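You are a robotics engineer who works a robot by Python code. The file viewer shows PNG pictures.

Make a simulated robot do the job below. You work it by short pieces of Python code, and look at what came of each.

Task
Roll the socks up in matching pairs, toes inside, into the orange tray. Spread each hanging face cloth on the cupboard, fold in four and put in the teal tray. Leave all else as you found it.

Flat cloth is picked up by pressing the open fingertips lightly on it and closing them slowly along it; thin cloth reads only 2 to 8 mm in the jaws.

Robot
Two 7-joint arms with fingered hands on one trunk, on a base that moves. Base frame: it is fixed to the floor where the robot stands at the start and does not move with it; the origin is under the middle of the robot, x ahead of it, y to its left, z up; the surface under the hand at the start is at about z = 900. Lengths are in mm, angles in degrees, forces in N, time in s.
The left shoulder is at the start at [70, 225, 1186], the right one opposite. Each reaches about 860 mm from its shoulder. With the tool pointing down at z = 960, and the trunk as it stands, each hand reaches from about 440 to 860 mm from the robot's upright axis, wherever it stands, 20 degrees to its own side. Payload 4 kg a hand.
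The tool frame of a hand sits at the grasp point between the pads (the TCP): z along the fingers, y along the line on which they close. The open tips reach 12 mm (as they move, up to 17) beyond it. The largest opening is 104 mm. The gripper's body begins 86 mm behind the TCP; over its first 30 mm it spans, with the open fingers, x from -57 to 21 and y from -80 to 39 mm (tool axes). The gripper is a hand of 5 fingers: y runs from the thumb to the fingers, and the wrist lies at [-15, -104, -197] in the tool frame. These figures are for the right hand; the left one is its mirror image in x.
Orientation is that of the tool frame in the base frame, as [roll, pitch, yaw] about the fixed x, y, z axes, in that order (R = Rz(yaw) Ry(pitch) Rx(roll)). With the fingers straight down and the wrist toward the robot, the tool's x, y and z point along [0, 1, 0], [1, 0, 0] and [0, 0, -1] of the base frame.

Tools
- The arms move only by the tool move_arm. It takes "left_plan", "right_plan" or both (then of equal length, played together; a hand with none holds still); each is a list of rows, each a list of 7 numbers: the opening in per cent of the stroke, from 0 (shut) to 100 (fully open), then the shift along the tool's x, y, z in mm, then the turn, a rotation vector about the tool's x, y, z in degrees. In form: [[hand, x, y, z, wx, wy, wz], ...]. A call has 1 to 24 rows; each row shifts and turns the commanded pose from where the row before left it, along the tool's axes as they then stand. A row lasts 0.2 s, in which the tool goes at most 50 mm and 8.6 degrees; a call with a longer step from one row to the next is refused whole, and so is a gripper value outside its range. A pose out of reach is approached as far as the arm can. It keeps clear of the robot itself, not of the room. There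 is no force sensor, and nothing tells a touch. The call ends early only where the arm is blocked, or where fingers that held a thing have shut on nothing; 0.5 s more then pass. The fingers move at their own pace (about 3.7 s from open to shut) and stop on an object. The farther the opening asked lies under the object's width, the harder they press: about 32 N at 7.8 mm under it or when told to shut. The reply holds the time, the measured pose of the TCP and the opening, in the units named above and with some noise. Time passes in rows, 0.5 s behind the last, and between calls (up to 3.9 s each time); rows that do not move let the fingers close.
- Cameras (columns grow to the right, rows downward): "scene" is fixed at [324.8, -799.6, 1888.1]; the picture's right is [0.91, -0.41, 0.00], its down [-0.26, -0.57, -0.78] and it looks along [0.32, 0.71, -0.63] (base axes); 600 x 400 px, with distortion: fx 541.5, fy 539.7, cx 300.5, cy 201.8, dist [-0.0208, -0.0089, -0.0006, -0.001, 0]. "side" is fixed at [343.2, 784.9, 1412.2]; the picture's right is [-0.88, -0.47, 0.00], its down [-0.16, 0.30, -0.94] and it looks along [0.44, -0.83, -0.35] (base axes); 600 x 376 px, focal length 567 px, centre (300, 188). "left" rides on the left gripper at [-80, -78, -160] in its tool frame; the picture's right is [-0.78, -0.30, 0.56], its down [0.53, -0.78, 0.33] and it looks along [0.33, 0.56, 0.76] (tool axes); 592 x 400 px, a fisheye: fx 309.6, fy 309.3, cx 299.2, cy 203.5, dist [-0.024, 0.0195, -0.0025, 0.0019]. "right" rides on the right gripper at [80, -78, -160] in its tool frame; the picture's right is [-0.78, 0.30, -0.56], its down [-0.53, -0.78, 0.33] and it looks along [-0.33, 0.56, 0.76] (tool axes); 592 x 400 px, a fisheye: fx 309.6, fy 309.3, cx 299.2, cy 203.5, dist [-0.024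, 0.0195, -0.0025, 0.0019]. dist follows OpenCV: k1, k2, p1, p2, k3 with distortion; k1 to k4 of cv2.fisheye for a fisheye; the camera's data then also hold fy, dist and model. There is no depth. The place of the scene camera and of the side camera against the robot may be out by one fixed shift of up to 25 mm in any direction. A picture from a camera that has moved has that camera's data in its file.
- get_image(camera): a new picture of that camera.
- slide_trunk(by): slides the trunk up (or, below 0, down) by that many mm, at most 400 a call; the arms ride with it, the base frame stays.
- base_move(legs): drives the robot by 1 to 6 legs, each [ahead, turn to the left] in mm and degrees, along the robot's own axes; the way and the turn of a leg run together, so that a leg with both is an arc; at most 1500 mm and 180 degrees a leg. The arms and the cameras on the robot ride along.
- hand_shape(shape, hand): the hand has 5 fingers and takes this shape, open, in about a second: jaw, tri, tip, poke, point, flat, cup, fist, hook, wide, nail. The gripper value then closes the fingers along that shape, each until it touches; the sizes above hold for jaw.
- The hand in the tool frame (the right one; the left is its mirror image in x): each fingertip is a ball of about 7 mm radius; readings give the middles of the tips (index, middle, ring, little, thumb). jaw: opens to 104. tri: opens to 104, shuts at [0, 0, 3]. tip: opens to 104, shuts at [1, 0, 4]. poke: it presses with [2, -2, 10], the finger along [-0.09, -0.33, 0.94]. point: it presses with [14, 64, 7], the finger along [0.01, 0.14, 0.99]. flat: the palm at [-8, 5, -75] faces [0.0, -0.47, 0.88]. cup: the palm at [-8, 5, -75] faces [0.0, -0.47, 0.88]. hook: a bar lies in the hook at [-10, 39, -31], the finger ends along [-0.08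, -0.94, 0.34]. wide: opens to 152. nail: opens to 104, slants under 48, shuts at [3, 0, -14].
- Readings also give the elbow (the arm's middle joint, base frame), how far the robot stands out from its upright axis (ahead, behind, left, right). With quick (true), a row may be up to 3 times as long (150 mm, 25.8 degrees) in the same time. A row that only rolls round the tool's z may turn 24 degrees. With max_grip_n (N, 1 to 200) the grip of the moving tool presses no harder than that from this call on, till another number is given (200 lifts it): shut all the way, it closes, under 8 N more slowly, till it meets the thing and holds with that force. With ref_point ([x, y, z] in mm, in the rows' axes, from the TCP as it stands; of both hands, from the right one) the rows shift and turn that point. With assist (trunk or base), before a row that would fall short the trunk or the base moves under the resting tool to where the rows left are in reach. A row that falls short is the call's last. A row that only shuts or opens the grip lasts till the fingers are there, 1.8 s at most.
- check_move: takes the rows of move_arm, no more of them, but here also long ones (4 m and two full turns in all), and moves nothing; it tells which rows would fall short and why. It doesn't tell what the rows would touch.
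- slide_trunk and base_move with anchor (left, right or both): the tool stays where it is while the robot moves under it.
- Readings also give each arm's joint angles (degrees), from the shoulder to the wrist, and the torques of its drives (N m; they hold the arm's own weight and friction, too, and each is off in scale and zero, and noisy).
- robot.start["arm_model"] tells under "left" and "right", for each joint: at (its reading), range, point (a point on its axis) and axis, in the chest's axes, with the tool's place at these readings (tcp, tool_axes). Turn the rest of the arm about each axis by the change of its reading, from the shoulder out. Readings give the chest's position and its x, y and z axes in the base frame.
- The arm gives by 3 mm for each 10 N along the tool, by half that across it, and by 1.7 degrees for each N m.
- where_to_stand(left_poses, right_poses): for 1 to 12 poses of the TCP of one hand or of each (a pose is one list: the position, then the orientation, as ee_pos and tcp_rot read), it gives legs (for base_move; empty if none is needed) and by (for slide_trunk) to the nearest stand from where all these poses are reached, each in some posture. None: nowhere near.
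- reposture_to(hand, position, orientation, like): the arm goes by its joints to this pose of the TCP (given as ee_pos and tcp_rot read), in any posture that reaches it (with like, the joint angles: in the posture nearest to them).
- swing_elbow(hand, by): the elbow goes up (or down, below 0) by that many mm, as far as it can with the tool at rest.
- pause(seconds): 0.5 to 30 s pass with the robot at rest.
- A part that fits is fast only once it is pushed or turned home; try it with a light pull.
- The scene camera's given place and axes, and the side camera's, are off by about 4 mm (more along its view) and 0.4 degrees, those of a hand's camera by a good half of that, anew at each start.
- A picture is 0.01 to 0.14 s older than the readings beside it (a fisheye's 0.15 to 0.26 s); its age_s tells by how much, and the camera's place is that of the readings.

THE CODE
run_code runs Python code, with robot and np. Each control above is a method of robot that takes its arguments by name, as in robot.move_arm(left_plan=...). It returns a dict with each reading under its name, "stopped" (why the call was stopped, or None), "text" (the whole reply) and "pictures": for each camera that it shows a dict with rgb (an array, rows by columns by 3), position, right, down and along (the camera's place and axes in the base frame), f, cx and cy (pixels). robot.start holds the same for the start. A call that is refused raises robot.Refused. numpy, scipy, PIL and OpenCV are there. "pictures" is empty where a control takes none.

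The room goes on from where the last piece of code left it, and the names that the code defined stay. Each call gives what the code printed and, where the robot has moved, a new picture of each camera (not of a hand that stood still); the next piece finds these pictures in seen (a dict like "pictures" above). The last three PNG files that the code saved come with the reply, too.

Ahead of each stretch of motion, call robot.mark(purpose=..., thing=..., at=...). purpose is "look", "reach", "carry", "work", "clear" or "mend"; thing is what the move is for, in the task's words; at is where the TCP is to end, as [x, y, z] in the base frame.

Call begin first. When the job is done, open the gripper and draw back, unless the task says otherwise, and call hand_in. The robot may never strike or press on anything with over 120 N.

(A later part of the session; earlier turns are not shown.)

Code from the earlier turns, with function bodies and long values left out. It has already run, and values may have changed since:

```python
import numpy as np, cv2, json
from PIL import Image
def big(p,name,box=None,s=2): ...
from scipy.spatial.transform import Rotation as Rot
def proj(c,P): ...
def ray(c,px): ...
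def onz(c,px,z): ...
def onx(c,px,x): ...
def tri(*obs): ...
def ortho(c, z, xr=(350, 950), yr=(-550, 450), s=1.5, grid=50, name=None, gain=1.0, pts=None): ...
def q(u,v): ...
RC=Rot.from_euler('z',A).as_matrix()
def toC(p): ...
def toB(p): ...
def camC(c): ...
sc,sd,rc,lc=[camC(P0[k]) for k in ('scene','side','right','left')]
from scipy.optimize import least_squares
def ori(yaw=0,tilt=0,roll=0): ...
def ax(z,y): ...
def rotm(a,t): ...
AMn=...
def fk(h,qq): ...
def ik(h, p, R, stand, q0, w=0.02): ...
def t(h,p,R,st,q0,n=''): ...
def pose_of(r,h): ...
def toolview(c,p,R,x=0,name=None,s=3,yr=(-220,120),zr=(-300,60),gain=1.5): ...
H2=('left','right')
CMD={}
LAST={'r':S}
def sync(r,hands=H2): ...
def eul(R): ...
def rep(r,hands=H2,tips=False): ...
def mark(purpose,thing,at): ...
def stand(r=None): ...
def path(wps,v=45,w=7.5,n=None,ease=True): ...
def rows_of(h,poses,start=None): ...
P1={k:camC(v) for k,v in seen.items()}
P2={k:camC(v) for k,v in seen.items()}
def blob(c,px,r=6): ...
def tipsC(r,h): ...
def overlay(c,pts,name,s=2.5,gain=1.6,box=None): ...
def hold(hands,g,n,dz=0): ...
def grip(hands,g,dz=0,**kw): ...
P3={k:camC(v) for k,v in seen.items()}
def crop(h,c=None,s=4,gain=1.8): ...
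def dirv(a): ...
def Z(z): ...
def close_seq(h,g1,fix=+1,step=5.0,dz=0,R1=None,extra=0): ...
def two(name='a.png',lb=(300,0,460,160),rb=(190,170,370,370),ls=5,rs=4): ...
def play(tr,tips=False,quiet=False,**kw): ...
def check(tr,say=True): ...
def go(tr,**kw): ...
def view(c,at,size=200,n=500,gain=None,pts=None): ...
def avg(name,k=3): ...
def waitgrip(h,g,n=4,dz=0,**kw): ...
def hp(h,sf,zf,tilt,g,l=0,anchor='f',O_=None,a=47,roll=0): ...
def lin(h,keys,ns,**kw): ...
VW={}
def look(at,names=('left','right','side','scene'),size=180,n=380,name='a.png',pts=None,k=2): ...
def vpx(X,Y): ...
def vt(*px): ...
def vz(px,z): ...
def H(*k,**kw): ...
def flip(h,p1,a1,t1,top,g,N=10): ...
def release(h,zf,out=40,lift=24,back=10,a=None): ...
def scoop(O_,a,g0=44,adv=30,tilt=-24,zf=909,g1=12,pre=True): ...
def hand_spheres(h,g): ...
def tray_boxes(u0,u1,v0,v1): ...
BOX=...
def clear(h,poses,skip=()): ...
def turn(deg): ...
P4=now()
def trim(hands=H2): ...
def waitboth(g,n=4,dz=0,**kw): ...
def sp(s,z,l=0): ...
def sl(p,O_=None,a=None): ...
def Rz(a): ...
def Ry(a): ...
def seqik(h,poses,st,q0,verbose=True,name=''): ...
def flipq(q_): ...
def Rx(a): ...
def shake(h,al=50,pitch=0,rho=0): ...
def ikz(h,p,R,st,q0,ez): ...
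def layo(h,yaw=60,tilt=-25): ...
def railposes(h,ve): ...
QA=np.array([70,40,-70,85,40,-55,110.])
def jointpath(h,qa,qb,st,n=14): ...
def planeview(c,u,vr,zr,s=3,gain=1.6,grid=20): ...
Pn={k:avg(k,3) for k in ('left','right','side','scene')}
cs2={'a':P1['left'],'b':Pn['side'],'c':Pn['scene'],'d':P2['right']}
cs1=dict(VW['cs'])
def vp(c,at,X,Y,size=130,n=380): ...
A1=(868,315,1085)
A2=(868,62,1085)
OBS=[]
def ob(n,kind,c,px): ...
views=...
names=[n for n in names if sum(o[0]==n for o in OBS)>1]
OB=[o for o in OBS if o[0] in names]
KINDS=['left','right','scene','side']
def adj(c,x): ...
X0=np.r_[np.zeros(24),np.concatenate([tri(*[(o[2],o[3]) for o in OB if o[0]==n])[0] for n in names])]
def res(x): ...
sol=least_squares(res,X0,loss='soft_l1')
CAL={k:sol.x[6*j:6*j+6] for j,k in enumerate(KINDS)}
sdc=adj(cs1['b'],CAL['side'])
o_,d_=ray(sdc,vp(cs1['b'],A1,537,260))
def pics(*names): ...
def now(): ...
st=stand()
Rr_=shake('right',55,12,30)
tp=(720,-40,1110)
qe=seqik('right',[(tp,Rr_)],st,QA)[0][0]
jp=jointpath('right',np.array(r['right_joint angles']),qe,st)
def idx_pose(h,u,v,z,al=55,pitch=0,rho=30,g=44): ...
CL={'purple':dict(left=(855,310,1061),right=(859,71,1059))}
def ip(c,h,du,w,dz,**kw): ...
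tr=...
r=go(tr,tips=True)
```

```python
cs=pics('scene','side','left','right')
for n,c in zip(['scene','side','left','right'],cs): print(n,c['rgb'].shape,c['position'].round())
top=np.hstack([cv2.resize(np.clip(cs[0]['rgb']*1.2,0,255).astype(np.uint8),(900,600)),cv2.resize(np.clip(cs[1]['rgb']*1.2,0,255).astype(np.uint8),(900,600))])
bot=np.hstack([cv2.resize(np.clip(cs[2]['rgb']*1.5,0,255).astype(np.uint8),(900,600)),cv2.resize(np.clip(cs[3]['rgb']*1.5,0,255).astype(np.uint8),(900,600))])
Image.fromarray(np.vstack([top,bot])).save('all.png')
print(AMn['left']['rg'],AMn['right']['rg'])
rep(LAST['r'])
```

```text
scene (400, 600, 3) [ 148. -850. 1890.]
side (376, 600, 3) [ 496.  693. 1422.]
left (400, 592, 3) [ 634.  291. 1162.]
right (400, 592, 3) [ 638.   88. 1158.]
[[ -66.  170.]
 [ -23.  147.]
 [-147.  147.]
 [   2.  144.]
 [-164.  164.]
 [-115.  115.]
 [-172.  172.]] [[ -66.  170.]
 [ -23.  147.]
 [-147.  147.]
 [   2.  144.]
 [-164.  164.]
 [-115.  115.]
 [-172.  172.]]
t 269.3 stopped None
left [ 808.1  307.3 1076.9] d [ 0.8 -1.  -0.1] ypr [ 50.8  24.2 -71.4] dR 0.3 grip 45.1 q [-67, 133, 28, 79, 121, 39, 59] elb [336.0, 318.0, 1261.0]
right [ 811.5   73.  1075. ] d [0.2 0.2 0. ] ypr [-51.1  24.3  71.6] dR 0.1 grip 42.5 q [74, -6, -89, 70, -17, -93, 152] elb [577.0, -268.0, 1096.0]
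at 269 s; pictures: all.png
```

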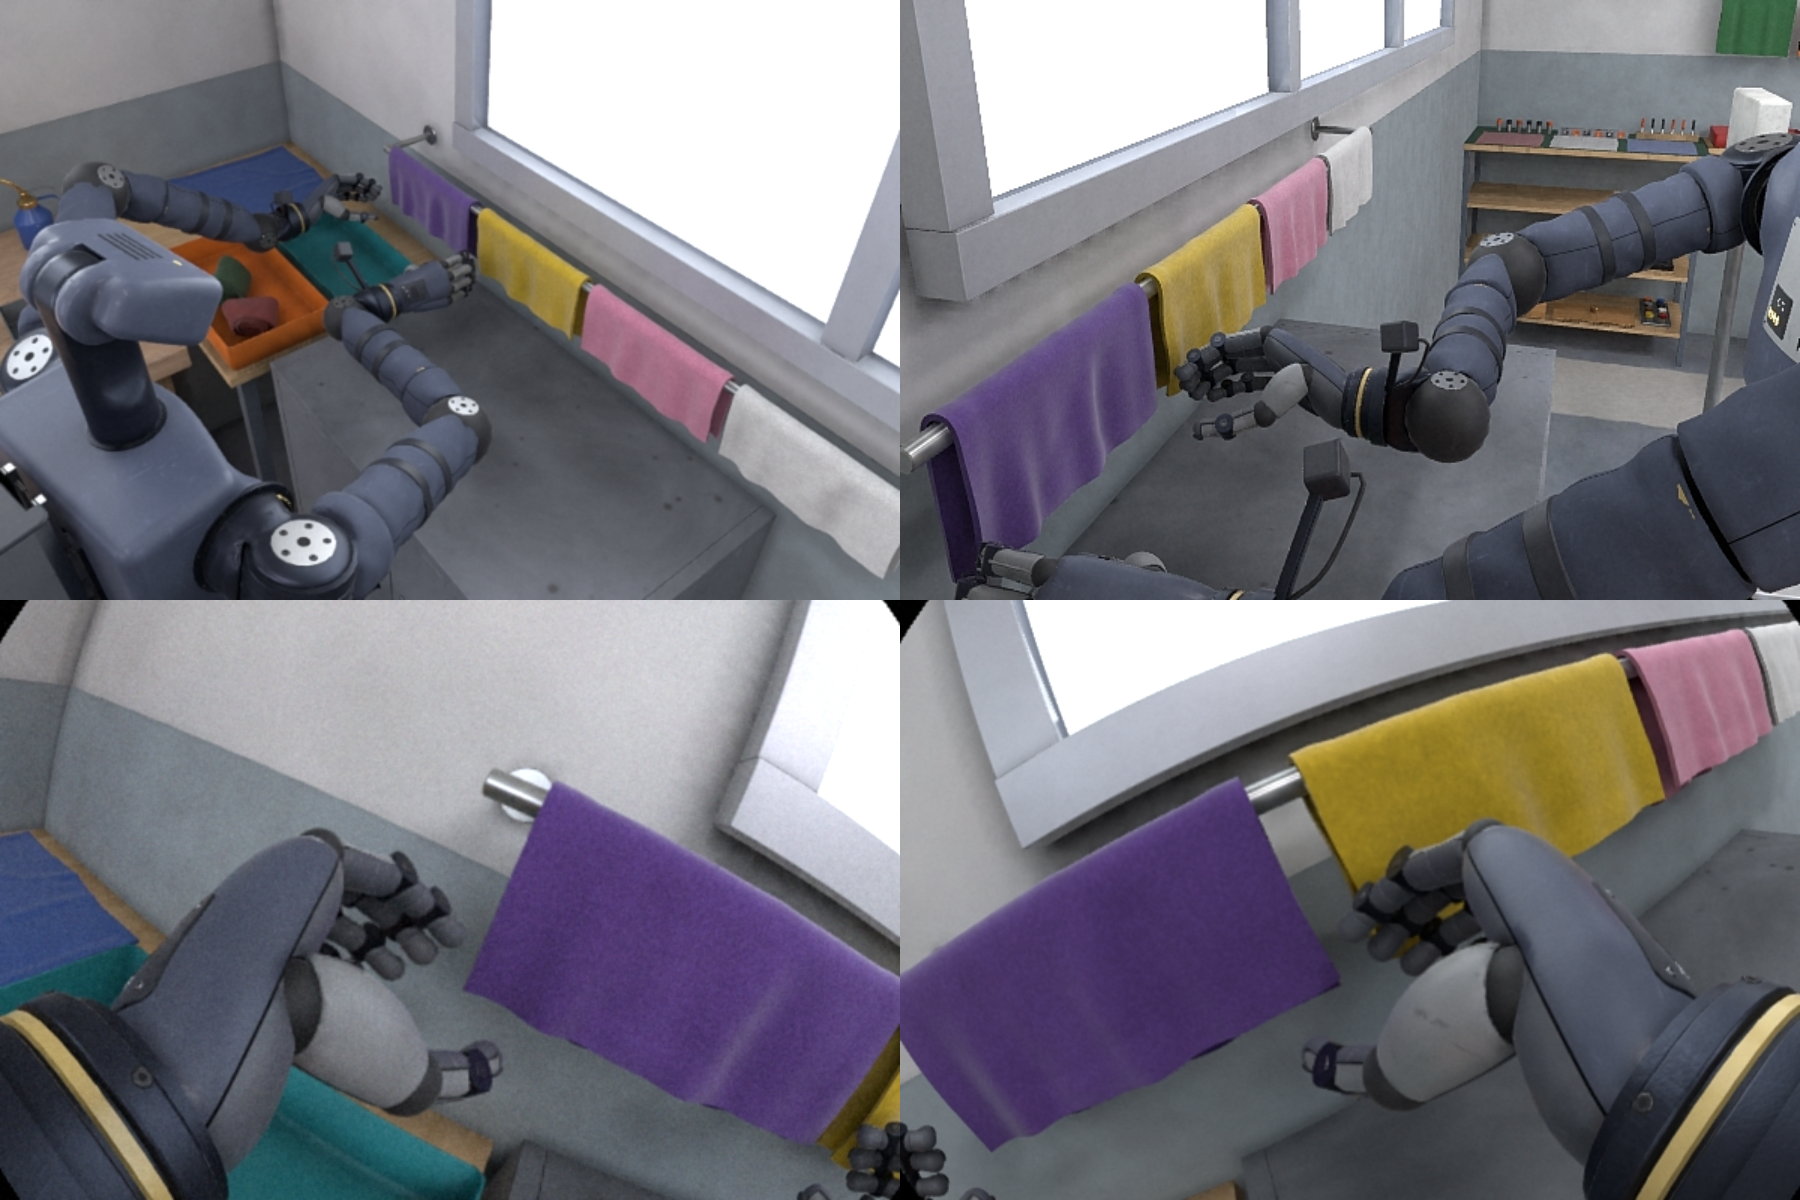

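```python
cl,cr,csd,csc=avg('left'),avg('right'),avg('side'),avg('scene')
def zoom(c,px,r=25,s=8,gain=2.0,pts=None):
    x0,y0=int(px[0])-r,int(px[1])-r
    im=np.zeros((2*r,2*r,3),np.uint8);H_,W_=c['rgb'].shape[:2]
    xs,ys=np.meshgrid(np.arange(x0,x0+2*r),np.arange(y0,y0+2*r));ok=(xs>=0)&(ys>=0)&(xs<W_)&(ys<H_)
    im[ok]=c['rgb'][ys[ok],xs[ok]]
    im=cv2.resize(np.clip(im*float(gain),0,255).astype(np.uint8),None,fx=s,fy=s,interpolation=cv2.INTER_CUBIC)
    cv2.drawMarker(im,(int((px[0]-x0+.5)*s),int((px[1]-y0+.5)*s)),(255,255,0),cv2.MARKER_CROSS,14,1)
    if pts is not None:
        for u,v in proj(c,pts): cv2.circle(im,(int((u-x0+.5)*s),int((v-y0+.5)*s)),4,(0,255,255),1)
    return im
obs=[(cl,(305.5,259.5)),(cr,(59.5,366)),(cr,(289,256)),(cl,(537,361.5))]
Image.fromarray(np.hstack([zoom(c,p) for c,p in obs])).save('a.png')
print(tri(obs[0],obs[1]),tri(obs[2],obs[3]))
print(CL)
```

```text
(array([ 853.4,  309. , 1059.6]), [0.9, 0.9]) (array([ 852.1,   70. , 1063.1]), [2.0, 2.0])
{'purple': {'left': (855, 310, 1061), 'right': (859, 71, 1059)}}
at 269 s; pictures: a.png
```

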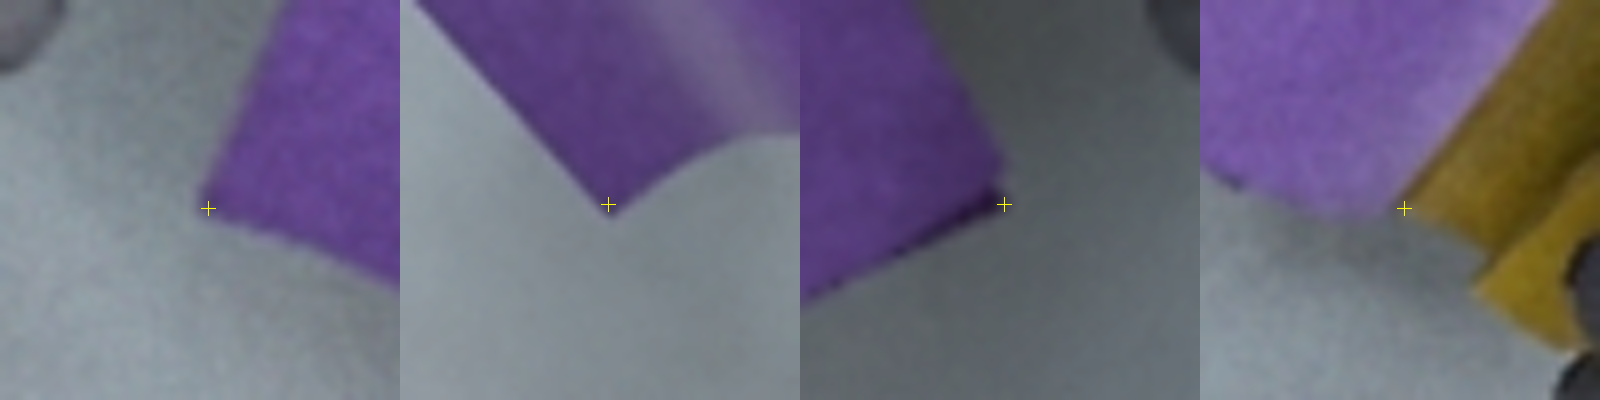

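```python
print(tri((cl,(304.5,259)),(cr,(60,367.5))),tri((cr,(289,251.5)),(cl,(536,362.5))))
CL['purple']={'left':(854,310,1060),'right':(856.5,70,1061)}
def hook(c,h,g=44):
    return [ip(c,h,10.5,-10,32,g=g),ip(c,h,9,8,32,al=50,g=g),ip(c,h,5,26,32,al=45,g=g)]
st=stand();print(np.round(st,1))
for h in H2:
    q0=np.array(LAST['r'][h+'_joint angles'])
    hk=hook('purple',h)
    p,R,g=hk[-1];pc=p+R[:,1]*(g/2-1)
    print(h,'closed tcp',pc.round(1))
    v=pc[1];vs=v-250
    seq=[(a[0],a[1]) for a in hk]+[(pc,R),((815,v,1095),shake(h,48,25,30)),((770,v,1125),shake(h,50,45,30)),((700,v,1165),shake(h,52,55,30)),((640,v,1185),shake(h,52,55,30)),((700,(v+vs)/2,1180),shake(h,52,60,30)),((775,vs,1140),shake(h,55,65,30)),((680,vs,1020),shake(h,55,80,30)),((565,vs,922),shake(h,55,90,30))]
    seqik(h,seq,st,q0)
    if h=='left':
        print('posture A');seqik(h,seq,st,np.array([70,50,-65,70,110,-15,25.]))
print(QA)
```

```text
(array([ 853.7,  309.9, 1058.6]), [0.2, 0.2]) (array([ 855. ,   68.1, 1062.8]), [0.1, 0.1])
[ 165.1 -197.4   13.9 1185.8]
left closed tcp [ 850.7  284.4 1085.3]
 l [ 845  304 1076] e84 [-65 137  32  72 121  37  61] elb [ 353  304 1276]
 l [ 842  288 1077] e67 [-65 137  32  72 113  33  68] elb [ 353  304 1276]
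 l [ 836  272 1078] e48 [-65 137  32  72 104  31  76] elb [ 352  304 1276]
 l [ 851  284 1085] e74 [-65 138  34  67  97  29  83] elb [ 357  301 1278]
 l [ 815  284 1095] e0 [-52 146  14  73  59  15 138] elb [ 358  268 1341]
 l [ 770  284 1125] e106 [-41 146  -7  76  35  29 171] elb [ 322  265 1378]
 l [ 700  284 1165] e115 [-30 146 -16  85  30  37 171] elb [ 280  258 1411]
 l [ 640  284 1185] e87 [-20 146 -19  94  26  37 171] elb [ 238  248 1434]
 l [ 700  159 1180] e143 [-23 146 -10 100  36  29 171] elb [ 255  250 1428]
 l [ 775   34 1140] e245 [-32 146  -3 102  53  19 171] elb [ 289  256 1408]
 l [ 680   34 1020] e195 [-36 146  -3 111  51  19 171] elb [ 307  260 1394]
 l [565  34 922] e166 [-42 146  -2 121  54  15 171] elb [ 326  265 1375]
posture A
 l [ 845  304 1076] e0 [ 68  53 -73  70 111   8  27] elb [ 315  329 1110]
 l [ 842  288 1077] e0 [ 63  51 -62  71 105  -2  28] elb [ 313  325 1094]
 l [ 836  272 1078] e0 [ 61  51 -56  72 108  -9  22] elb [ 312  323 1086]
 l [ 851  284 1085] e0 [ 61  47 -52  65 112 -14  14] elb [ 330  313 1082]
 l [ 815  284 1095] e0 [ 83  55 -76  73  86 -34  60] elb [ 316  338 1166]
 l [ 770  284 1125] e0 [ 94  53 -78  72  87 -62  63] elb [ 323  334 1205]
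 l [ 700  284 1165] e0 [ 99  58 -75  79  87 -80  67] elb [ 296  345 1223]
 l [ 640  284 1185] e0 [100  66 -70  90  89 -85  70] elb [ 250  359 1218]
 l [ 700  159 1180] e0 [ 99  48 -70  89  83 -90  86] elb [ 346  319 1232]
 l [ 775   34 1140] e0 [ 97  25 -73  76  74 -91  96] elb [ 444  231 1229]
 l [ 680   34 1020] e0 [ 86  34 -75  94  78 -96 104] elb [ 416  268 1171]
 l [565  34 922] e0 [ 77  44 -82 112  79 -93 114] elb [ 367  304 1132]
right closed tcp [ 853.2   95.6 1086.3]
 r [ 847   76 1077] e0 [ 74  -8 -86  62 -18 -86 152] elb [ 574 -261 1096]
 r [ 844   92 1078] e0 [ 73  -8 -83  63 -17 -81 150] elb [ 574 -262 1095]
 r [ 838  108 1079] e0 [ 73  -8 -81  64 -15 -77 147] elb [ 574 -262 1094]
 r [ 853   96 1086] e0 [ 73  -6 -80  65 -15 -75 146] elb [ 579 -273 1095]
 r [ 815   96 1095] e0 [ 77  -9 -68  67   7 -89 133] elb [ 577 -255 1118]
 r [ 770   96 1125] e0 [  83  -14  -58   62   24 -101  127] elb [ 570 -231 1160]
 r [ 700   96 1165] e0 [  90  -17  -56   64   36 -114  132] elb [ 562 -216 1197]
 r [ 640   96 1185] e0 [ 101  -14  -68   72   57 -114  147] elb [ 563 -231 1253]
 r [ 700  -29 1180] e0 [  98    9  -66   88   65 -114  143] elb [ 610 -351 1240]
 r [ 775 -154 1140] e0 [  94   28  -68   92   67 -109  130] elb [ 611 -460 1213]
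 r [ 680 -154 1020] e0 [  83   32  -72  106   77 -106  144] elb [ 605 -483 1155]
 r [ 565 -154  922] e0 [ 74  34 -81 120  78 -98 159] elb [ 595 -493 1110]
[ 70.  40. -70.  85.  40. -55. 110.]
at 269 s; pictures: none, as the robot has not moved
```

```python
qa=np.array(LAST['r']['left_joint angles'])
print(AMn['left']['ax'].round(2),AMn['left']['pt'].round(),AMn['left']['at'])
for du,w in [(-28,-14),(-70,-20)]:
    p,R,g=ip('purple','left',du,w,32)
    qb=seqik('left',[(p,R)],st,np.array([70,50,-65,70,110,-15,25.]))[0][0]
    jp=jointpath('left',qa,qb,st,14)
    Rz_=Rz(st[2]);o=np.array([st[0],st[1],st[3]])
    for x,a in zip(np.linspace(0,1,14),jp):
        pts=fk('left',qa+(qb-qa)*x)[2]
        print(a[0].round(),eul(a[1]).round(),'elb',(Rz_@pts[3]+o).round(),'wr',(Rz_@pts[5]+o).round())
    print(clear('left',jp))
print(BOX)
tr=path({'left':hook('purple','left')},v=10,w=4)
print(robot.check_move(left_plan=rows_of('left',tr['left']))['text'])
```

```text
[[ 0.   -1.    0.  ]
 [-0.44  0.    0.9 ]
 [-0.52 -0.82 -0.25]
 [ 0.63 -0.17 -0.76]
 [-0.52  0.63 -0.57]
 [-0.51 -0.77 -0.39]
 [-0.6   0.    0.8 ]] [[ 70. 155.   0.]
 [ 70. 225.   0.]
 [121. 306.  25.]
 [252. 484.  95.]
 [315. 436. 158.]
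 [424. 302. 279.]
 [457. 302. 235.]] [115.9   54.92 -73.11  96.12  84.45 -98.35  39.87]
 l [ 806  308 1076] e0 [ 71  60 -81  80 116  13  27] elb [ 279  348 1130]
[ 808.  307. 1077.] [ 51.  24. -71.] elb [ 336.  318. 1261.] wr [ 587.  339. 1078.]
[ 772.  391. 1121.] [ 57.  29. -69.] elb [ 293.  332. 1285.] wr [ 549.  394. 1120.]
[ 725.  465. 1154.] [ 64.  33. -68.] elb [ 248.  341. 1296.] wr [ 503.  440. 1148.]
[ 673.  526. 1170.] [ 71.  34. -68.] elb [ 205.  349. 1295.] wr [ 456.  475. 1161.]
[ 624.  572. 1168.] [ 77.  34. -69.] elb [ 168.  354. 1282.] wr [ 413.  499. 1158.]
[ 585.  601. 1150.] [ 82.  31. -70.] elb [ 139.  357. 1260.] wr [ 380.  513. 1141.]
[ 564.  614. 1120.] [ 84.  28. -71.] elb [ 120.  360. 1232.] wr [ 362.  517. 1116.]
[ 562.  609. 1085.] [ 85.  25. -72.] elb [ 114.  362. 1200.] wr [ 361.  512. 1086.]
[ 581.  589. 1053.] [ 83.  21. -72.] elb [ 120.  363. 1169.] wr [ 377.  499. 1058.]
[ 617.  554. 1030.] [ 80.  18. -73.] elb [ 138.  363. 1143.] wr [ 407.  478. 1037.]
[ 664.  506. 1020.] [ 74.  17. -74.] elb [ 166.  362. 1123.] wr [ 448.  451. 1028.]
[ 716.  447. 1025.] [ 67.  18. -74.] elb [ 201.  360. 1114.] wr [ 494.  418. 1031.]
[ 765.  379. 1045.] [ 60.  20. -74.] elb [ 239.  355. 1116.] wr [ 542.  380. 1048.]
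[ 806.  308. 1076.] [ 51.  24. -72.] elb [ 279.  348. 1130.] wr [ 585.  340. 1077.]
{}
 l [ 764  314 1076] e0 [ 69  68 -81  88 117  14  26] elb [ 238  359 1137]
[ 808.  307. 1077.] [ 51.  24. -71.] elb [ 336.  318. 1261.] wr [ 587.  339. 1078.]
[ 775.  382. 1119.] [ 56.  29. -69.] elb [ 296.  330. 1286.] wr [ 551.  389. 1118.]
[ 732.  448. 1150.] [ 62.  33. -67.] elb [ 254.  339. 1299.] wr [ 509.  430. 1147.]
[ 684.  504. 1167.] [ 68.  34. -67.] elb [ 212.  346. 1301.] wr [ 464.  462. 1162.]
[ 638.  546. 1169.] [ 73.  34. -67.] elb [ 175.  351. 1293.] wr [ 423.  484. 1162.]
[ 601.  574. 1157.] [ 78.  32. -68.] elb [ 145.  354. 1275.] wr [ 391.  497. 1151.]
[ 577.  586. 1133.] [ 80.  30. -69.] elb [ 123.  357. 1251.] wr [ 371.  502. 1130.]
[ 571.  584. 1104.] [ 81.  26. -70.] elb [ 113.  360. 1223.] wr [ 364.  498. 1105.]
[ 582.  567. 1076.] [ 80.  23. -71.] elb [ 113.  362. 1194.] wr [ 373.  487. 1080.]
[ 608.  537. 1053.] [ 77.  21. -72.] elb [ 123.  363. 1168.] wr [ 395.  469. 1060.]
[ 645.  494. 1041.] [ 72.  19. -73.] elb [ 144.  364. 1147.] wr [ 427.  445. 1048.]
[ 687.  440. 1042.] [ 66.  19. -73.] elb [ 171.  364. 1134.] wr [ 465.  415. 1047.]
[ 729.  380. 1054.] [ 59.  21. -73.] elb [ 204.  363. 1130.] wr [ 505.  382. 1057.]
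[ 764.  314. 1076.] [ 51.  24. -72.] elb [ 238.  359. 1137.] wr [ 543.  346. 1077.]
{}
{'orange': [((457, 241, 880), (461, 603, 936)), ((666, 241, 880), (670, 603, 936)), ((457, 241, 880), (670, 245, 936)), ((457, 599, 880), (670, 603, 936))], 'teal': [((690, 241, 880), (694, 575, 936)), ((870, 241, 880), (874, 575, 936)), ((690, 241, 880), (874, 245, 936)), ((690, 571, 880), (874, 575, 936))], 'table': [((445, 228, 840), (965, 900, 883))], 'cup': [((519, -536, 0), (972, 211, 901))], 'bench': [((-300, 310, 800), (412, 1000, 925))], 'wall': [((972, -900, 0), (1100, 900, 2500))], 'sill': [((930, -1500, 1190), (1000, 215, 2500))], 'rail': [((859, -740, 1151), (881, 350, 1173))]}
every row is in reach
left fingertips at the last pose, as now bent (base frame): [[782.0, 455.0, 1092.0], [780.0, 464.0, 1078.0], [775.0, 473.0, 1064.0], [765.0, 487.0, 1057.0], [747.0, 414.0, 1066.0]]
at 269 s; pictures: scene, side
```

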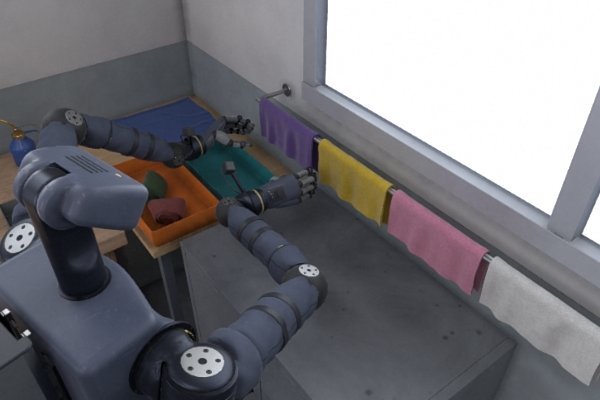

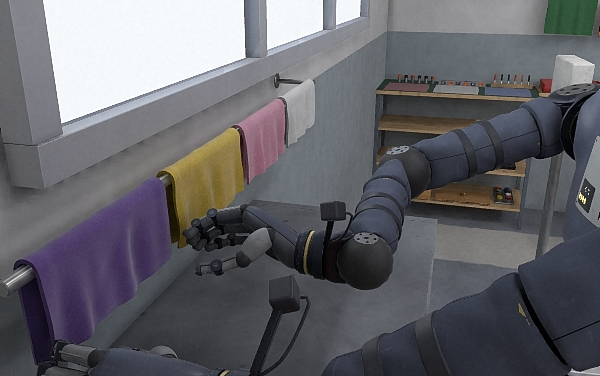

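```python
CL['purple']={'left':(854,310,1059),'right':(856,69,1061)}
def pullpath(h,p,vs):
    v=p[1]
    return [((815,v,1095),shake(h,48,25,30),2),((770,v,1125),shake(h,50,45,30),2),((700,v,1165),shake(h,52,55,30),2),((640,v,1185),shake(h,52,55,30),2),((700,(v+vs)/2,1180),shake(h,52,60,30),2),((775,vs,1140),shake(h,55,65,30),2),((680,vs,1020),shake(h,55,80,30),2),((565,vs,922),shake(h,55,90,30),2)]
for h in H2:
    hk=hook('purple',h);p,R,g=hk[-1];pc=p+R[:,1]*(g/2-1)
    tr=path({h:hk+[(pc,R,2)]+pullpath(h,pc,pc[1]-250)})
    N=len(tr[h]);idx=np.unique(np.linspace(0,N-1,min(N,24)).round().astype(int))
    print(h,[tr[h][i][0].round().tolist() for i in idx])
    print(robot.check_move(**{h+'_plan':rows_of(h,[tr[h][i] for i in idx])})['text'])
print(onz(csc,(22,165),925),onz(csc,(22,165),900))
for z in (1000,1050,1100,1150):print(onz(csc,(15,122),z))
```

```text
left [[835.0, 307.0, 1075.0], [843.0, 294.0, 1076.0], [850.0, 284.0, 1086.0], [844.0, 284.0, 1089.0], [834.0, 284.0, 1091.0], [809.0, 284.0, 1098.0], [797.0, 284.0, 1106.0], [781.0, 284.0, 1118.0], [760.0, 284.0, 1131.0], [691.0, 284.0, 1169.0], [648.0, 284.0, 1183.0], [642.0, 279.0, 1185.0], [676.0, 207.0, 1182.0], [697.0, 166.0, 1180.0], [717.0, 130.0, 1177.0], [762.0, 54.0, 1157.0], [774.0, 35.0, 1144.0], [770.0, 34.0, 1125.0], [749.0, 34.0, 1097.0], [690.0, 34.0, 1031.0], [664.0, 34.0, 1004.0], [637.0, 34.0, 979.0], [579.0, 34.0, 932.0], [565.0, 34.0, 922.0]]
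left hand would fall short: row 7, 8, 9, 10, 11, 12, 13, 14, 15, 16, 17, 18, 19, 20, 21, 22, 23, 24 (row 7: joint 2, 7 at its end (1 is at the shoulder); short by 6.0 mm and 3.0 degrees; the last pose is in reach with the trunk moved by 150.0 mm; with assist the robot looks for a place from which the rows are in reach)
left fingertips at the last pose, as now bent (base frame): [[558.0, 169.0, 902.0], [542.0, 175.0, 903.0], [526.0, 181.0, 905.0], [516.0, 194.0, 914.0], [537.0, 125.0, 937.0]]
right [[839.0, 73.0, 1076.0], [845.0, 86.0, 1078.0], [852.0, 95.0, 1088.0], [845.0, 95.0, 1090.0], [834.0, 95.0, 1092.0], [809.0, 95.0, 1098.0], [796.0, 95.0, 1106.0], [780.0, 95.0, 1118.0], [759.0, 95.0, 1132.0], [689.0, 95.0, 1169.0], [647.0, 95.0, 1183.0], [643.0, 89.0, 1185.0], [677.0, 16.0, 1182.0], [697.0, -25.0, 1180.0], [717.0, -61.0, 1176.0], [763.0, -136.0, 1157.0], [774.0, -154.0, 1144.0], [770.0, -155.0, 1125.0], [749.0, -155.0, 1096.0], [690.0, -155.0, 1030.0], [664.0, -155.0, 1004.0], [637.0, -155.0, 979.0], [579.0, -155.0, 932.0], [565.0, -155.0, 922.0]]
every row is in reach
right fingertips at the last pose, as now bent (base frame): [[604.0, -46.0, 902.0], [591.0, -58.0, 902.0], [580.0, -71.0, 905.0], [575.0, -88.0, 913.0], [567.0, -15.0, 937.0]]
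[264.56858316 797.18810446 925.        ] [267.59377505 839.87253521 900.        ]
[ 302.13062309  941.98661483 1000.        ]
[ 293.46001433  841.28821517 1050.        ]
[ 284.78940557  740.5898155  1100.        ]
[ 276.11879681  639.89141584 1150.        ]
at 269 s; pictures: scene, side
```

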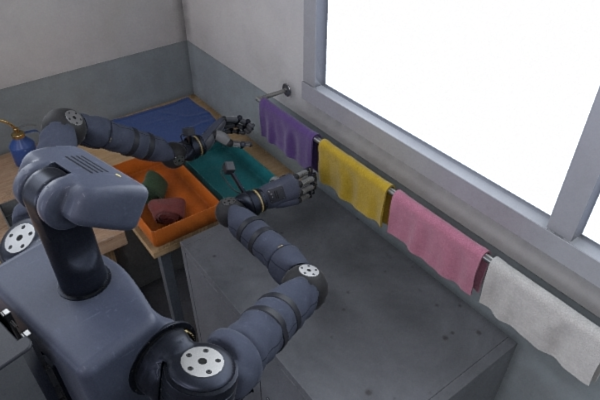

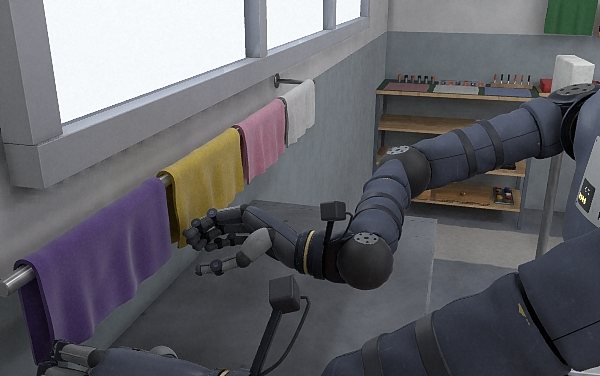

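```python
p,R,g=ip('purple','left',-28,-14,32)
qb=seqik('left',[(p,R)],st,np.array([70,50,-65,70,110,-15,25.]))[0][0]
Rz_=Rz(st[2]);o=np.array([st[0],st[1],st[3]])
for pm in [(700,380,1120),(660,400,1130),(640,350,1130),(680,450,1130)]:
    R0_=CMD['left'][1]
    tr=path({'left':[(pm,R0_,44)]})
    qm=seqik('left',[(a[0],a[1]) for a in tr['left']],st,qa,verbose=False)[-1][0]
    jp=jointpath('left',qm,qb,st,14)
    P=np.array([a[0] for a in jp]);d=(p-np.array(pm));d/=np.linalg.norm(d)
    dev=np.linalg.norm((P-pm)-np.outer((P-pm)@d,d),axis=1)
    print(pm,qm.round(),'dev',dev.max().round(),'zmin',P[:,2].min().round(),'umax',P[:,0].max().round(),clear('left',jp),check(tr,False))
```

```text
l [ 806  308 1075] e0 [ 71  60 -81  79 116  12  27] elb [ 279  348 1129]
(700, 380, 1120) [-49. 109.  24.  89.  94.  26.  69.] dev 132.0 zmin 1028.0 umax 806.0 {} True
(660, 400, 1130) [-38.  99.  21.  92.  74.  19.  81.] dev 105.0 zmin 1037.0 umax 806.0 {} True
(640, 350, 1130) [-32.  88.  24. 105.  97.   8.  49.] dev 82.0 zmin 1047.0 umax 806.0 {} True
(680, 450, 1130) [-47. 109.  19.  77.  72.  32.  95.] dev 120.0 zmin 1024.0 umax 806.0 {} True
at 269 s; pictures: scene, side
```

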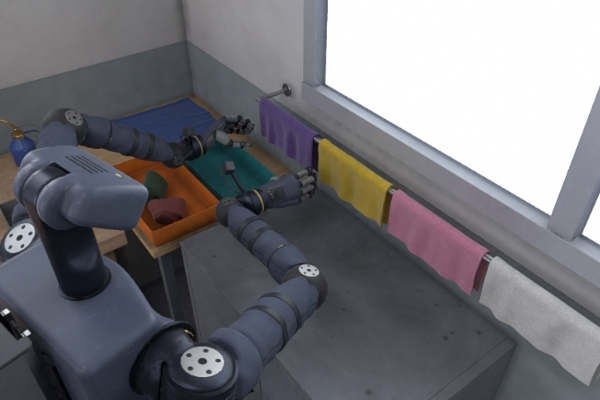

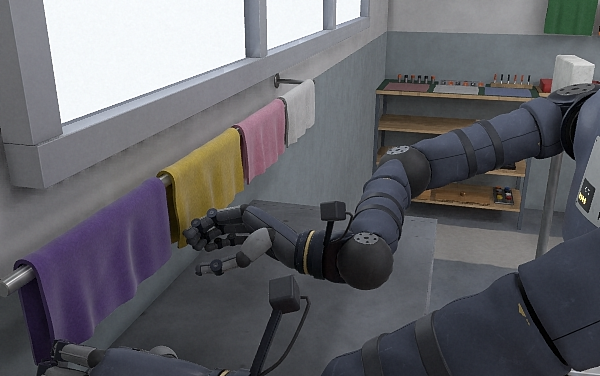

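```python
def repost(h,p,R,like):
    RB=Rz(12)@R
    r=robot.reposture_to(hand=h,position=[float(x) for x in toB(p)],orientation=[float(x) for x in Rot.from_matrix(RB).as_euler('xyz',degrees=True)],like=[float(x) for x in like])
    CMD[h]=(np.array(p,float),R,CMD[h][2]);rep(r,(h,));return r
pp,RR=pose_of(LAST['r'],'left');print(np.round(Rot.from_matrix(Rz(12)@RR).as_euler('xyz',degrees=True),1),LAST['r']['left_tcp_rot'],toB(pp).round(1),LAST['r']['left_ee_pos'])
mark('reach','purple face cloth',p)
r=go(path({'left':[((665,345,1125),CMD['left'][1],44)]}))
qm=np.array(r['left_joint angles']);st=stand()
jp=jointpath('left',qm,qb,st,14);P=np.array([a[0] for a in jp]);print(P.round().tolist(),clear('left',jp))
```

```text
[125.4  59.8 102.2] [125.4, 59.8, 102.2] [ 726.6  468.6 1076.9] [726.6, 468.6, 1076.9]
t 270.9 stopped None
left [ 665.6  343.9 1125.7] d [ 0.6 -1.1  0.7] ypr [ 50.8  24.1 -71.4] dR 0.3 grip 45.1 q [-30, 103, 10, 102, 105, 23, 53] elb [156.0, 363.0, 1243.0]
[[666.0, 343.0, 1126.0], [652.0, 380.0, 1124.0], [641.0, 410.0, 1117.0], [633.0, 432.0, 1107.0], [631.0, 447.0, 1094.0], [634.0, 453.0, 1079.0], [644.0, 452.0, 1065.0], [659.0, 445.0, 1053.0], [680.0, 431.0, 1045.0], [704.0, 412.0, 1041.0], [730.0, 389.0, 1042.0], [756.0, 363.0, 1048.0], [782.0, 336.0, 1060.0], [806.0, 308.0, 1076.0]] {}
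at 271 s; pictures: scene, left, side
```

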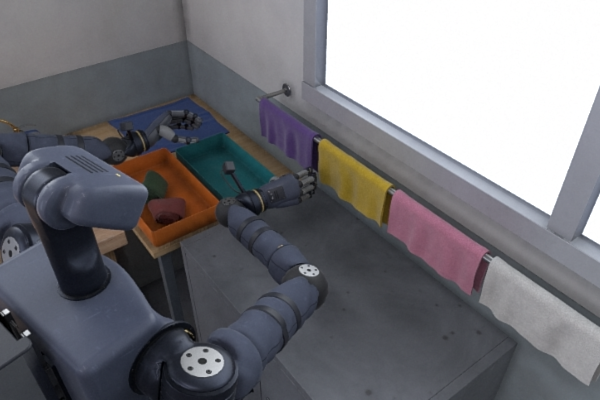

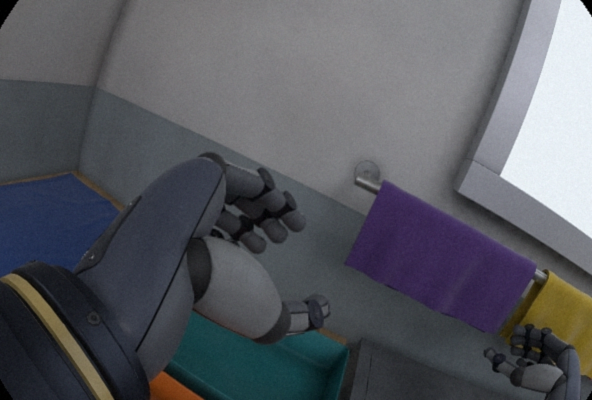

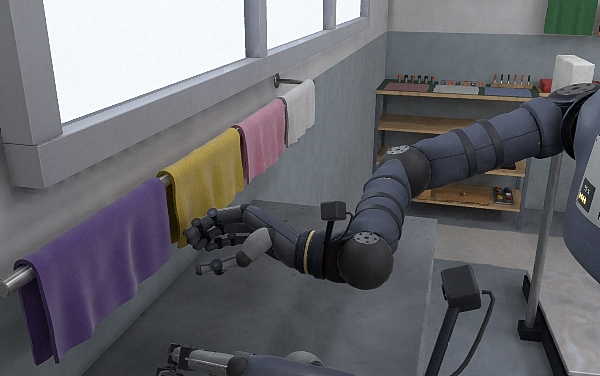

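```python
p,R,g=ip('purple','left',-30,-14,32)
r=repost('left',p,R,[72,56,-78,79,112,8,30])
print(r['text'][:400]);print(np.round(stand(),1))
for h in H2:
    hk=hook('purple',h);p,R,g=hk[-1];pc=p+R[:,1]*(g/2-1)
    tr=path({h:hk+[(pc,R,2)]+pullpath(h,pc,pc[1]-250)})
    print(h,check(tr))
```

```text
t 274.8 stopped None
left [ 804.4  308.6 1074.9] d [ 0.1  0.3 -0.1] ypr [ 50.9  24.  -71.8] dR 0.3 grip 45.1 q [69, 60, -79, 80, 116, 12, 26] elb [276.0, 348.0, 1126.0]
clock: 274.8
left_ee_pos: [722.7, 469.1, 1074.9]
left_tcp_rot: [125.1, 60.2, 101.9]
left_grip_width: 45.1
left_shape: jaw
left_fingertips: [[-5.7, 29.7, 4.4], [11.2, 29.1, 3.2], [27.4, 29.6, 0.1], [42.1, 31.1, -12.2], [-0.3, -29.9, 1.9]]
left_joint angles: [69.1, 60.5, -78.7, 79.8, 115.7, 11.7, 26.1]
left_joint torques: [13.81, 2.58, 7.49, -0.17, -0.2, 0.87, -0.25]
left_elbow: [198.0, 398.0, 1126.
[ 165.2 -197.3   13.9 1186.1]
31 rows: left hand would fall short: row 21, 22, 23, 24 (row 21: the arm would meet the other arm; short by 26.0 mm and 2.0 degrees; the last pose is in reach with the trunk moved by 150.0 mm; with assist the robot looks for a place from which the rows are in reach)
left False
31 rows: every row is in reach
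right True
at 275 s; pictures: scene, left, side
```

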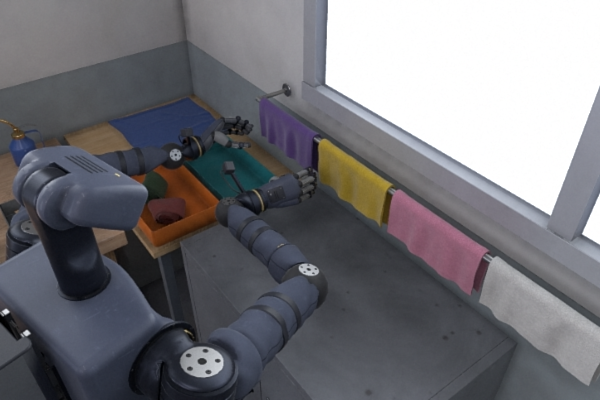

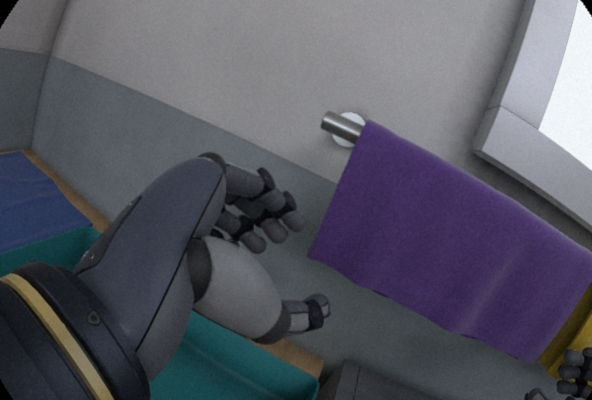

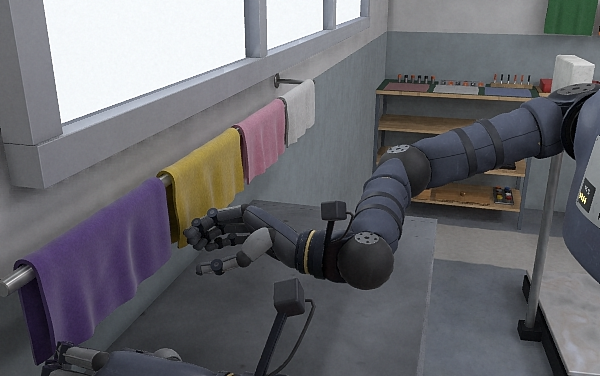

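```python
mark('reach','purple face cloth',hook('purple','left')[-1][0])
tr=path({h:hook('purple',h) for h in H2},v=[16,9,9],w=4)
r=go(tr)
def lookhands(extra=None,size=150,n=400):
    rows=[]
    for h in H2:
        at=CMD[h][0]
        cs,row=look(at,(h,'side','scene',[m for m in H2 if m!=h][0]),size,n,None)
        rows.append(row)
    Image.fromarray(np.vstack(rows)).save('a.png')
lookhands()
```

```text
t 276.9 stopped None
left [ 835.5  272.1 1077. ] d [-0.3  0.6  0.1] ypr [ 40.8  20.7 -67.9] dR 0.2 grip 45.1 q [56, 49, -48, 72, 100, -13, 25] elb [314.0, 317.0, 1070.0]
right [ 838.2  108.  1079. ] d [0.3 0.5 0.1] ypr [-41.   20.6  68. ] dR 0.2 grip 42.5 q [76, -7, -85, 64, -12, -78, 150] elb [578.0, -264.0, 1106.0]
at 277 s; pictures: scene, right, left, side, a.png
```

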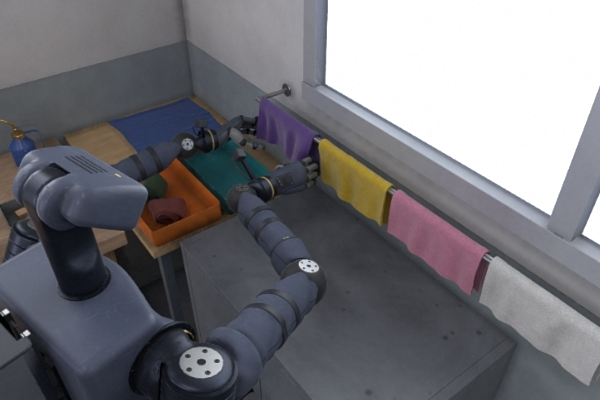

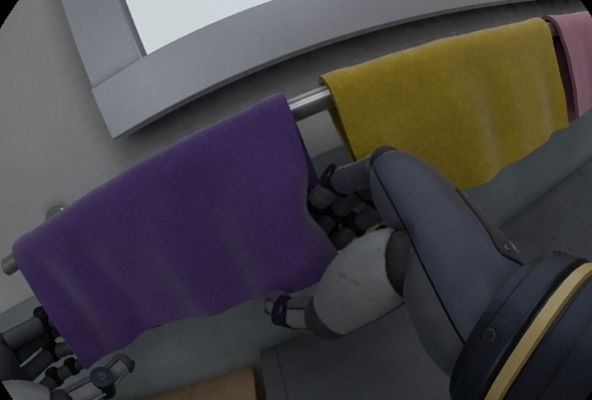

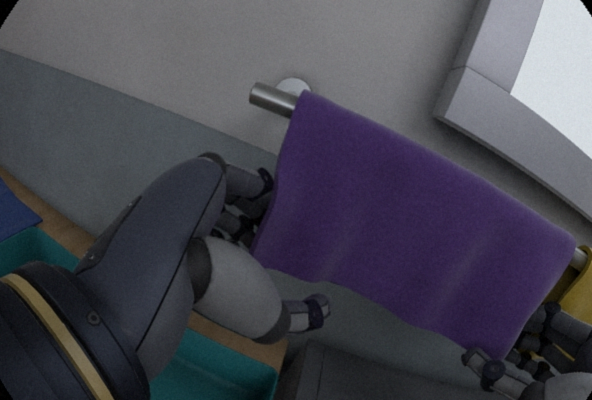

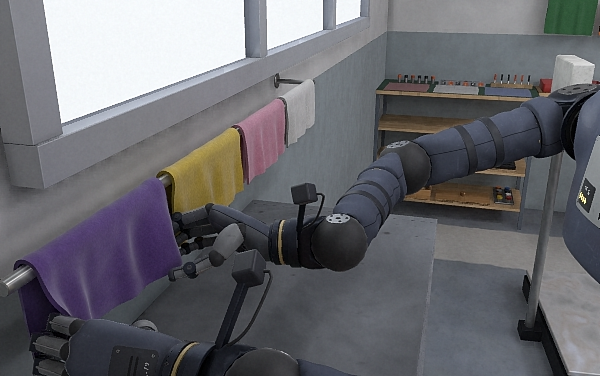

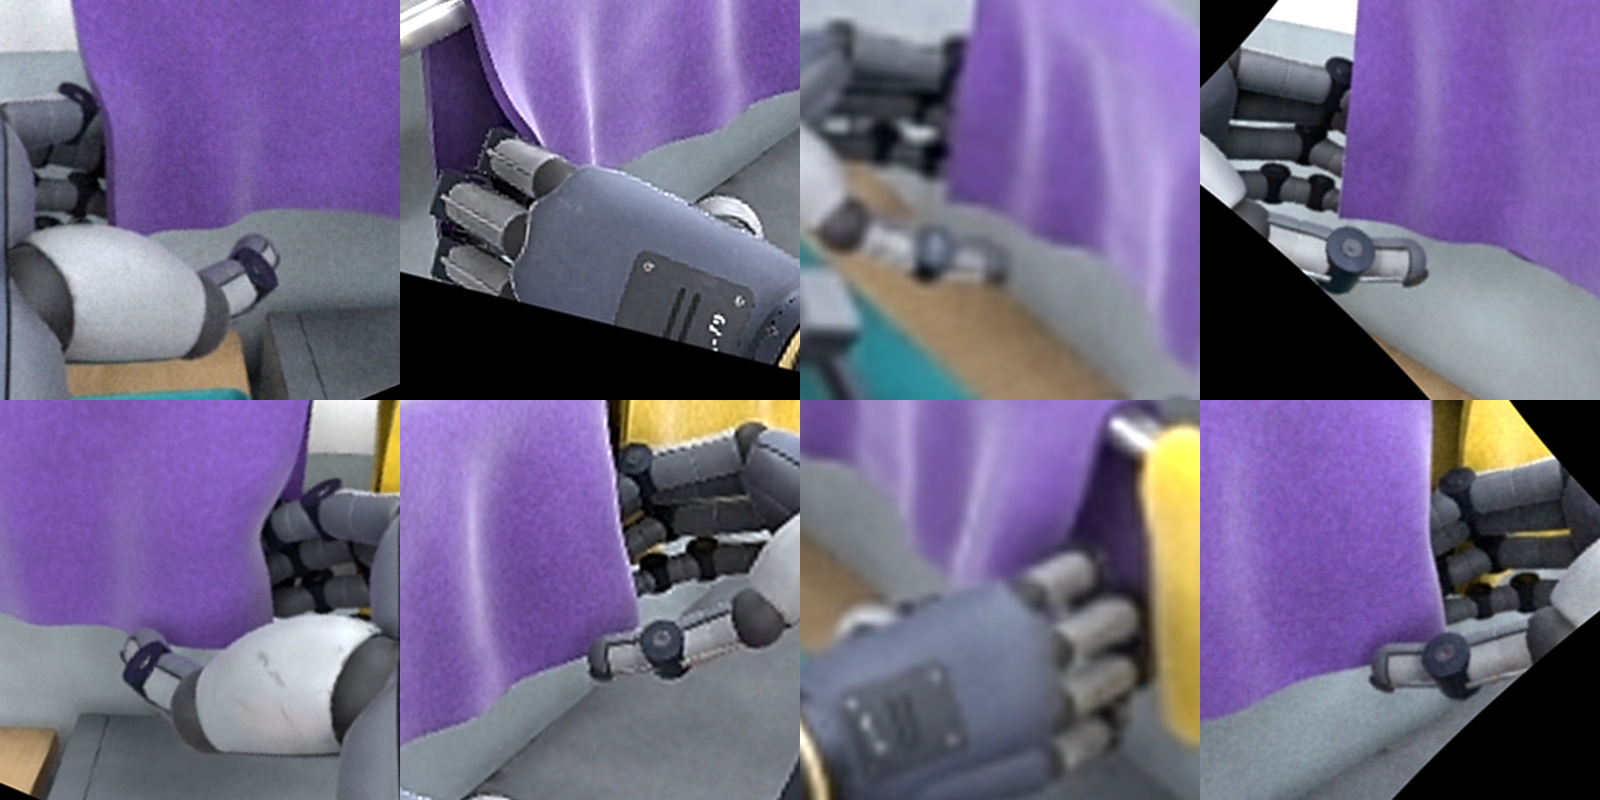

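```python
def lookhands(size=130,n=400,tips=True,cams=None):
    rows=[];cs={m:avg(m,2) for m in ('left','right','side','scene')}
    for h in H2:
        at=CMD[h][0];T=tipsC(LAST['r'],h) if tips else None
        rows.append(np.hstack([view(cs[m],at,size,n,pts=T) for m in (h,'side','scene',[m for m in H2 if m!=h][0])]))
    Image.fromarray(np.vstack(rows)).save('a.png');return cs
cs=lookhands()
for h in H2: print(tipsC(LAST['r'],h).round())
```

```text
[[ 860.  285. 1091.]
 [ 858.  294. 1076.]
 [ 857.  304. 1064.]
 [ 849.  320. 1056.]
 [ 816.  253. 1066.]]
[[ 861.   95. 1093.]
 [ 862.   86. 1078.]
 [ 858.   76. 1066.]
 [ 852.   59. 1057.]
 [ 819.  128. 1067.]]
at 277 s; pictures: a.png
```

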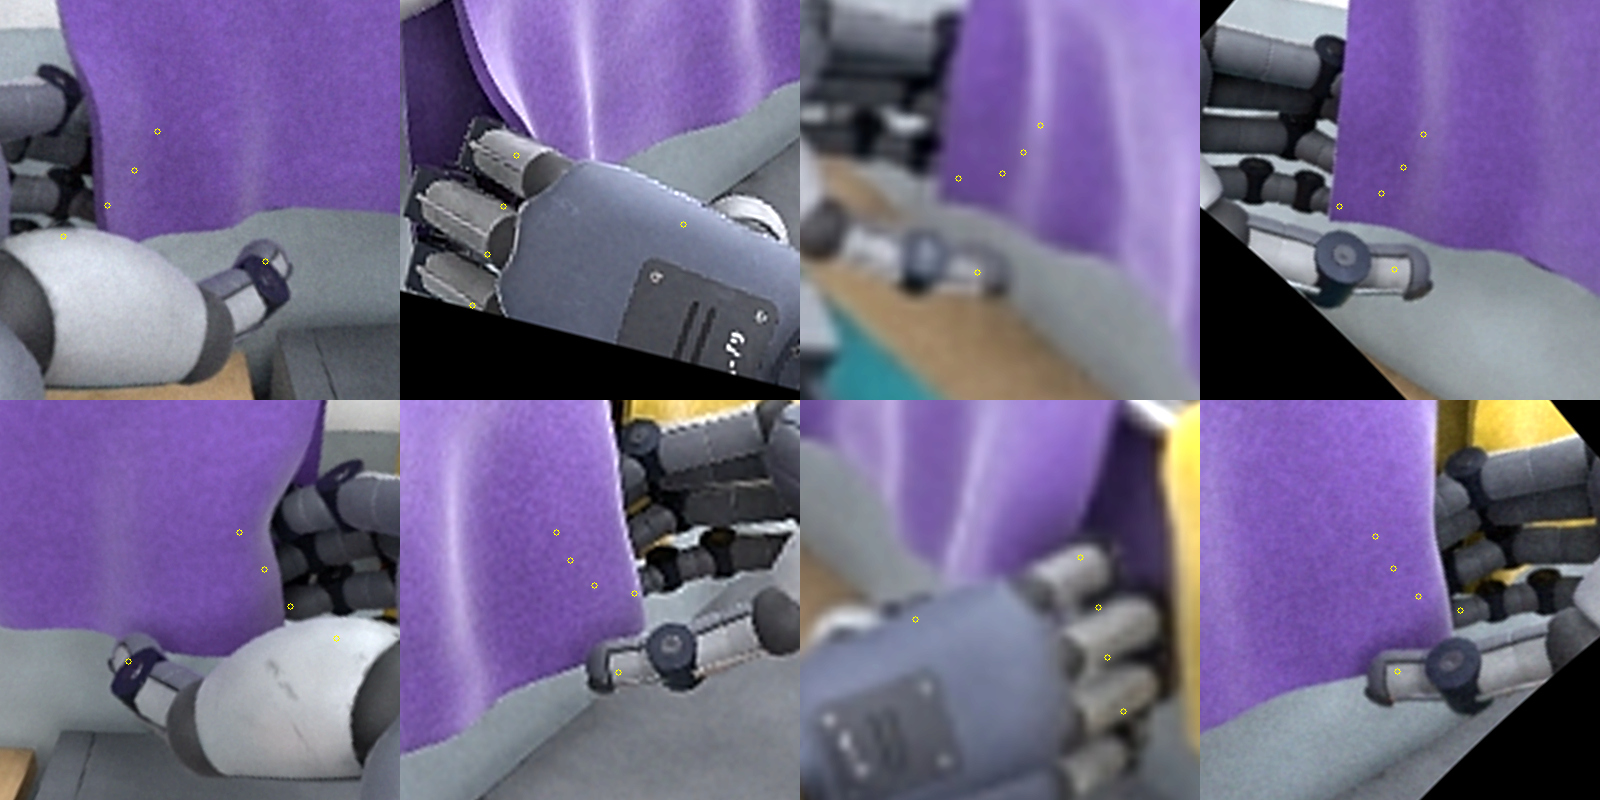

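```python
mark('reach','purple face cloth',CMD['left'][0]+CMD['left'][1][:,1]*21)
tr={h:close_seq(h,2,+1,step=5.3) for h in H2}
n=len(tr['right'])
tr['right']=[(p+np.array([0,3.,0])*(i+1)/n,R,g) for i,(p,R,g) in enumerate(tr['right'])]
for h in H2: tr[h]+= [tr[h][-1]]*4
r=play(tr,tips=True,max_grip_n=6)
cs=lookhands()
```

```text
t 280.1 stopped None
left [ 850.4  284.8 1084. ] d [-0.3  0.4 -0.3] ypr [ 40.8  20.6 -67.9] dR 0.1 grip 0.0 q [57, 45, -44, 65, 104, -18, 17] elb [332.0, 306.0, 1066.0]
   tips [[-7.4, 4.9, 5.0], [11.8, 4.3, 5.1], [27.3, 0.6, 0.0], [43.3, 2.2, -13.4], [-0.3, -9.7, 4.8]] tq [16.38, 3.82, 5.98, 2.21, 0.15, 0.81, -0.15]
right [ 852.8   98.  1085.7] d [ 0.1  0.4 -0.6] ypr [-41.   20.6  68. ] dR 0.2 grip 12.9 q [76, -6, -84, 64, -12, -76, 149] elb [582.0, -272.0, 1109.0]
   tips [[5.9, 9.1, 2.7], [-11.5, 13.3, 3.1], [-27.1, 8.6, 0.2], [-42.5, 10.9, -11.8], [1.3, -7.0, 1.3]] tq [18.24, -1.76, 5.33, 1.76, -1.22, -0.05, -0.08]
at 280 s; pictures: scene, right, left, side, a.png
```

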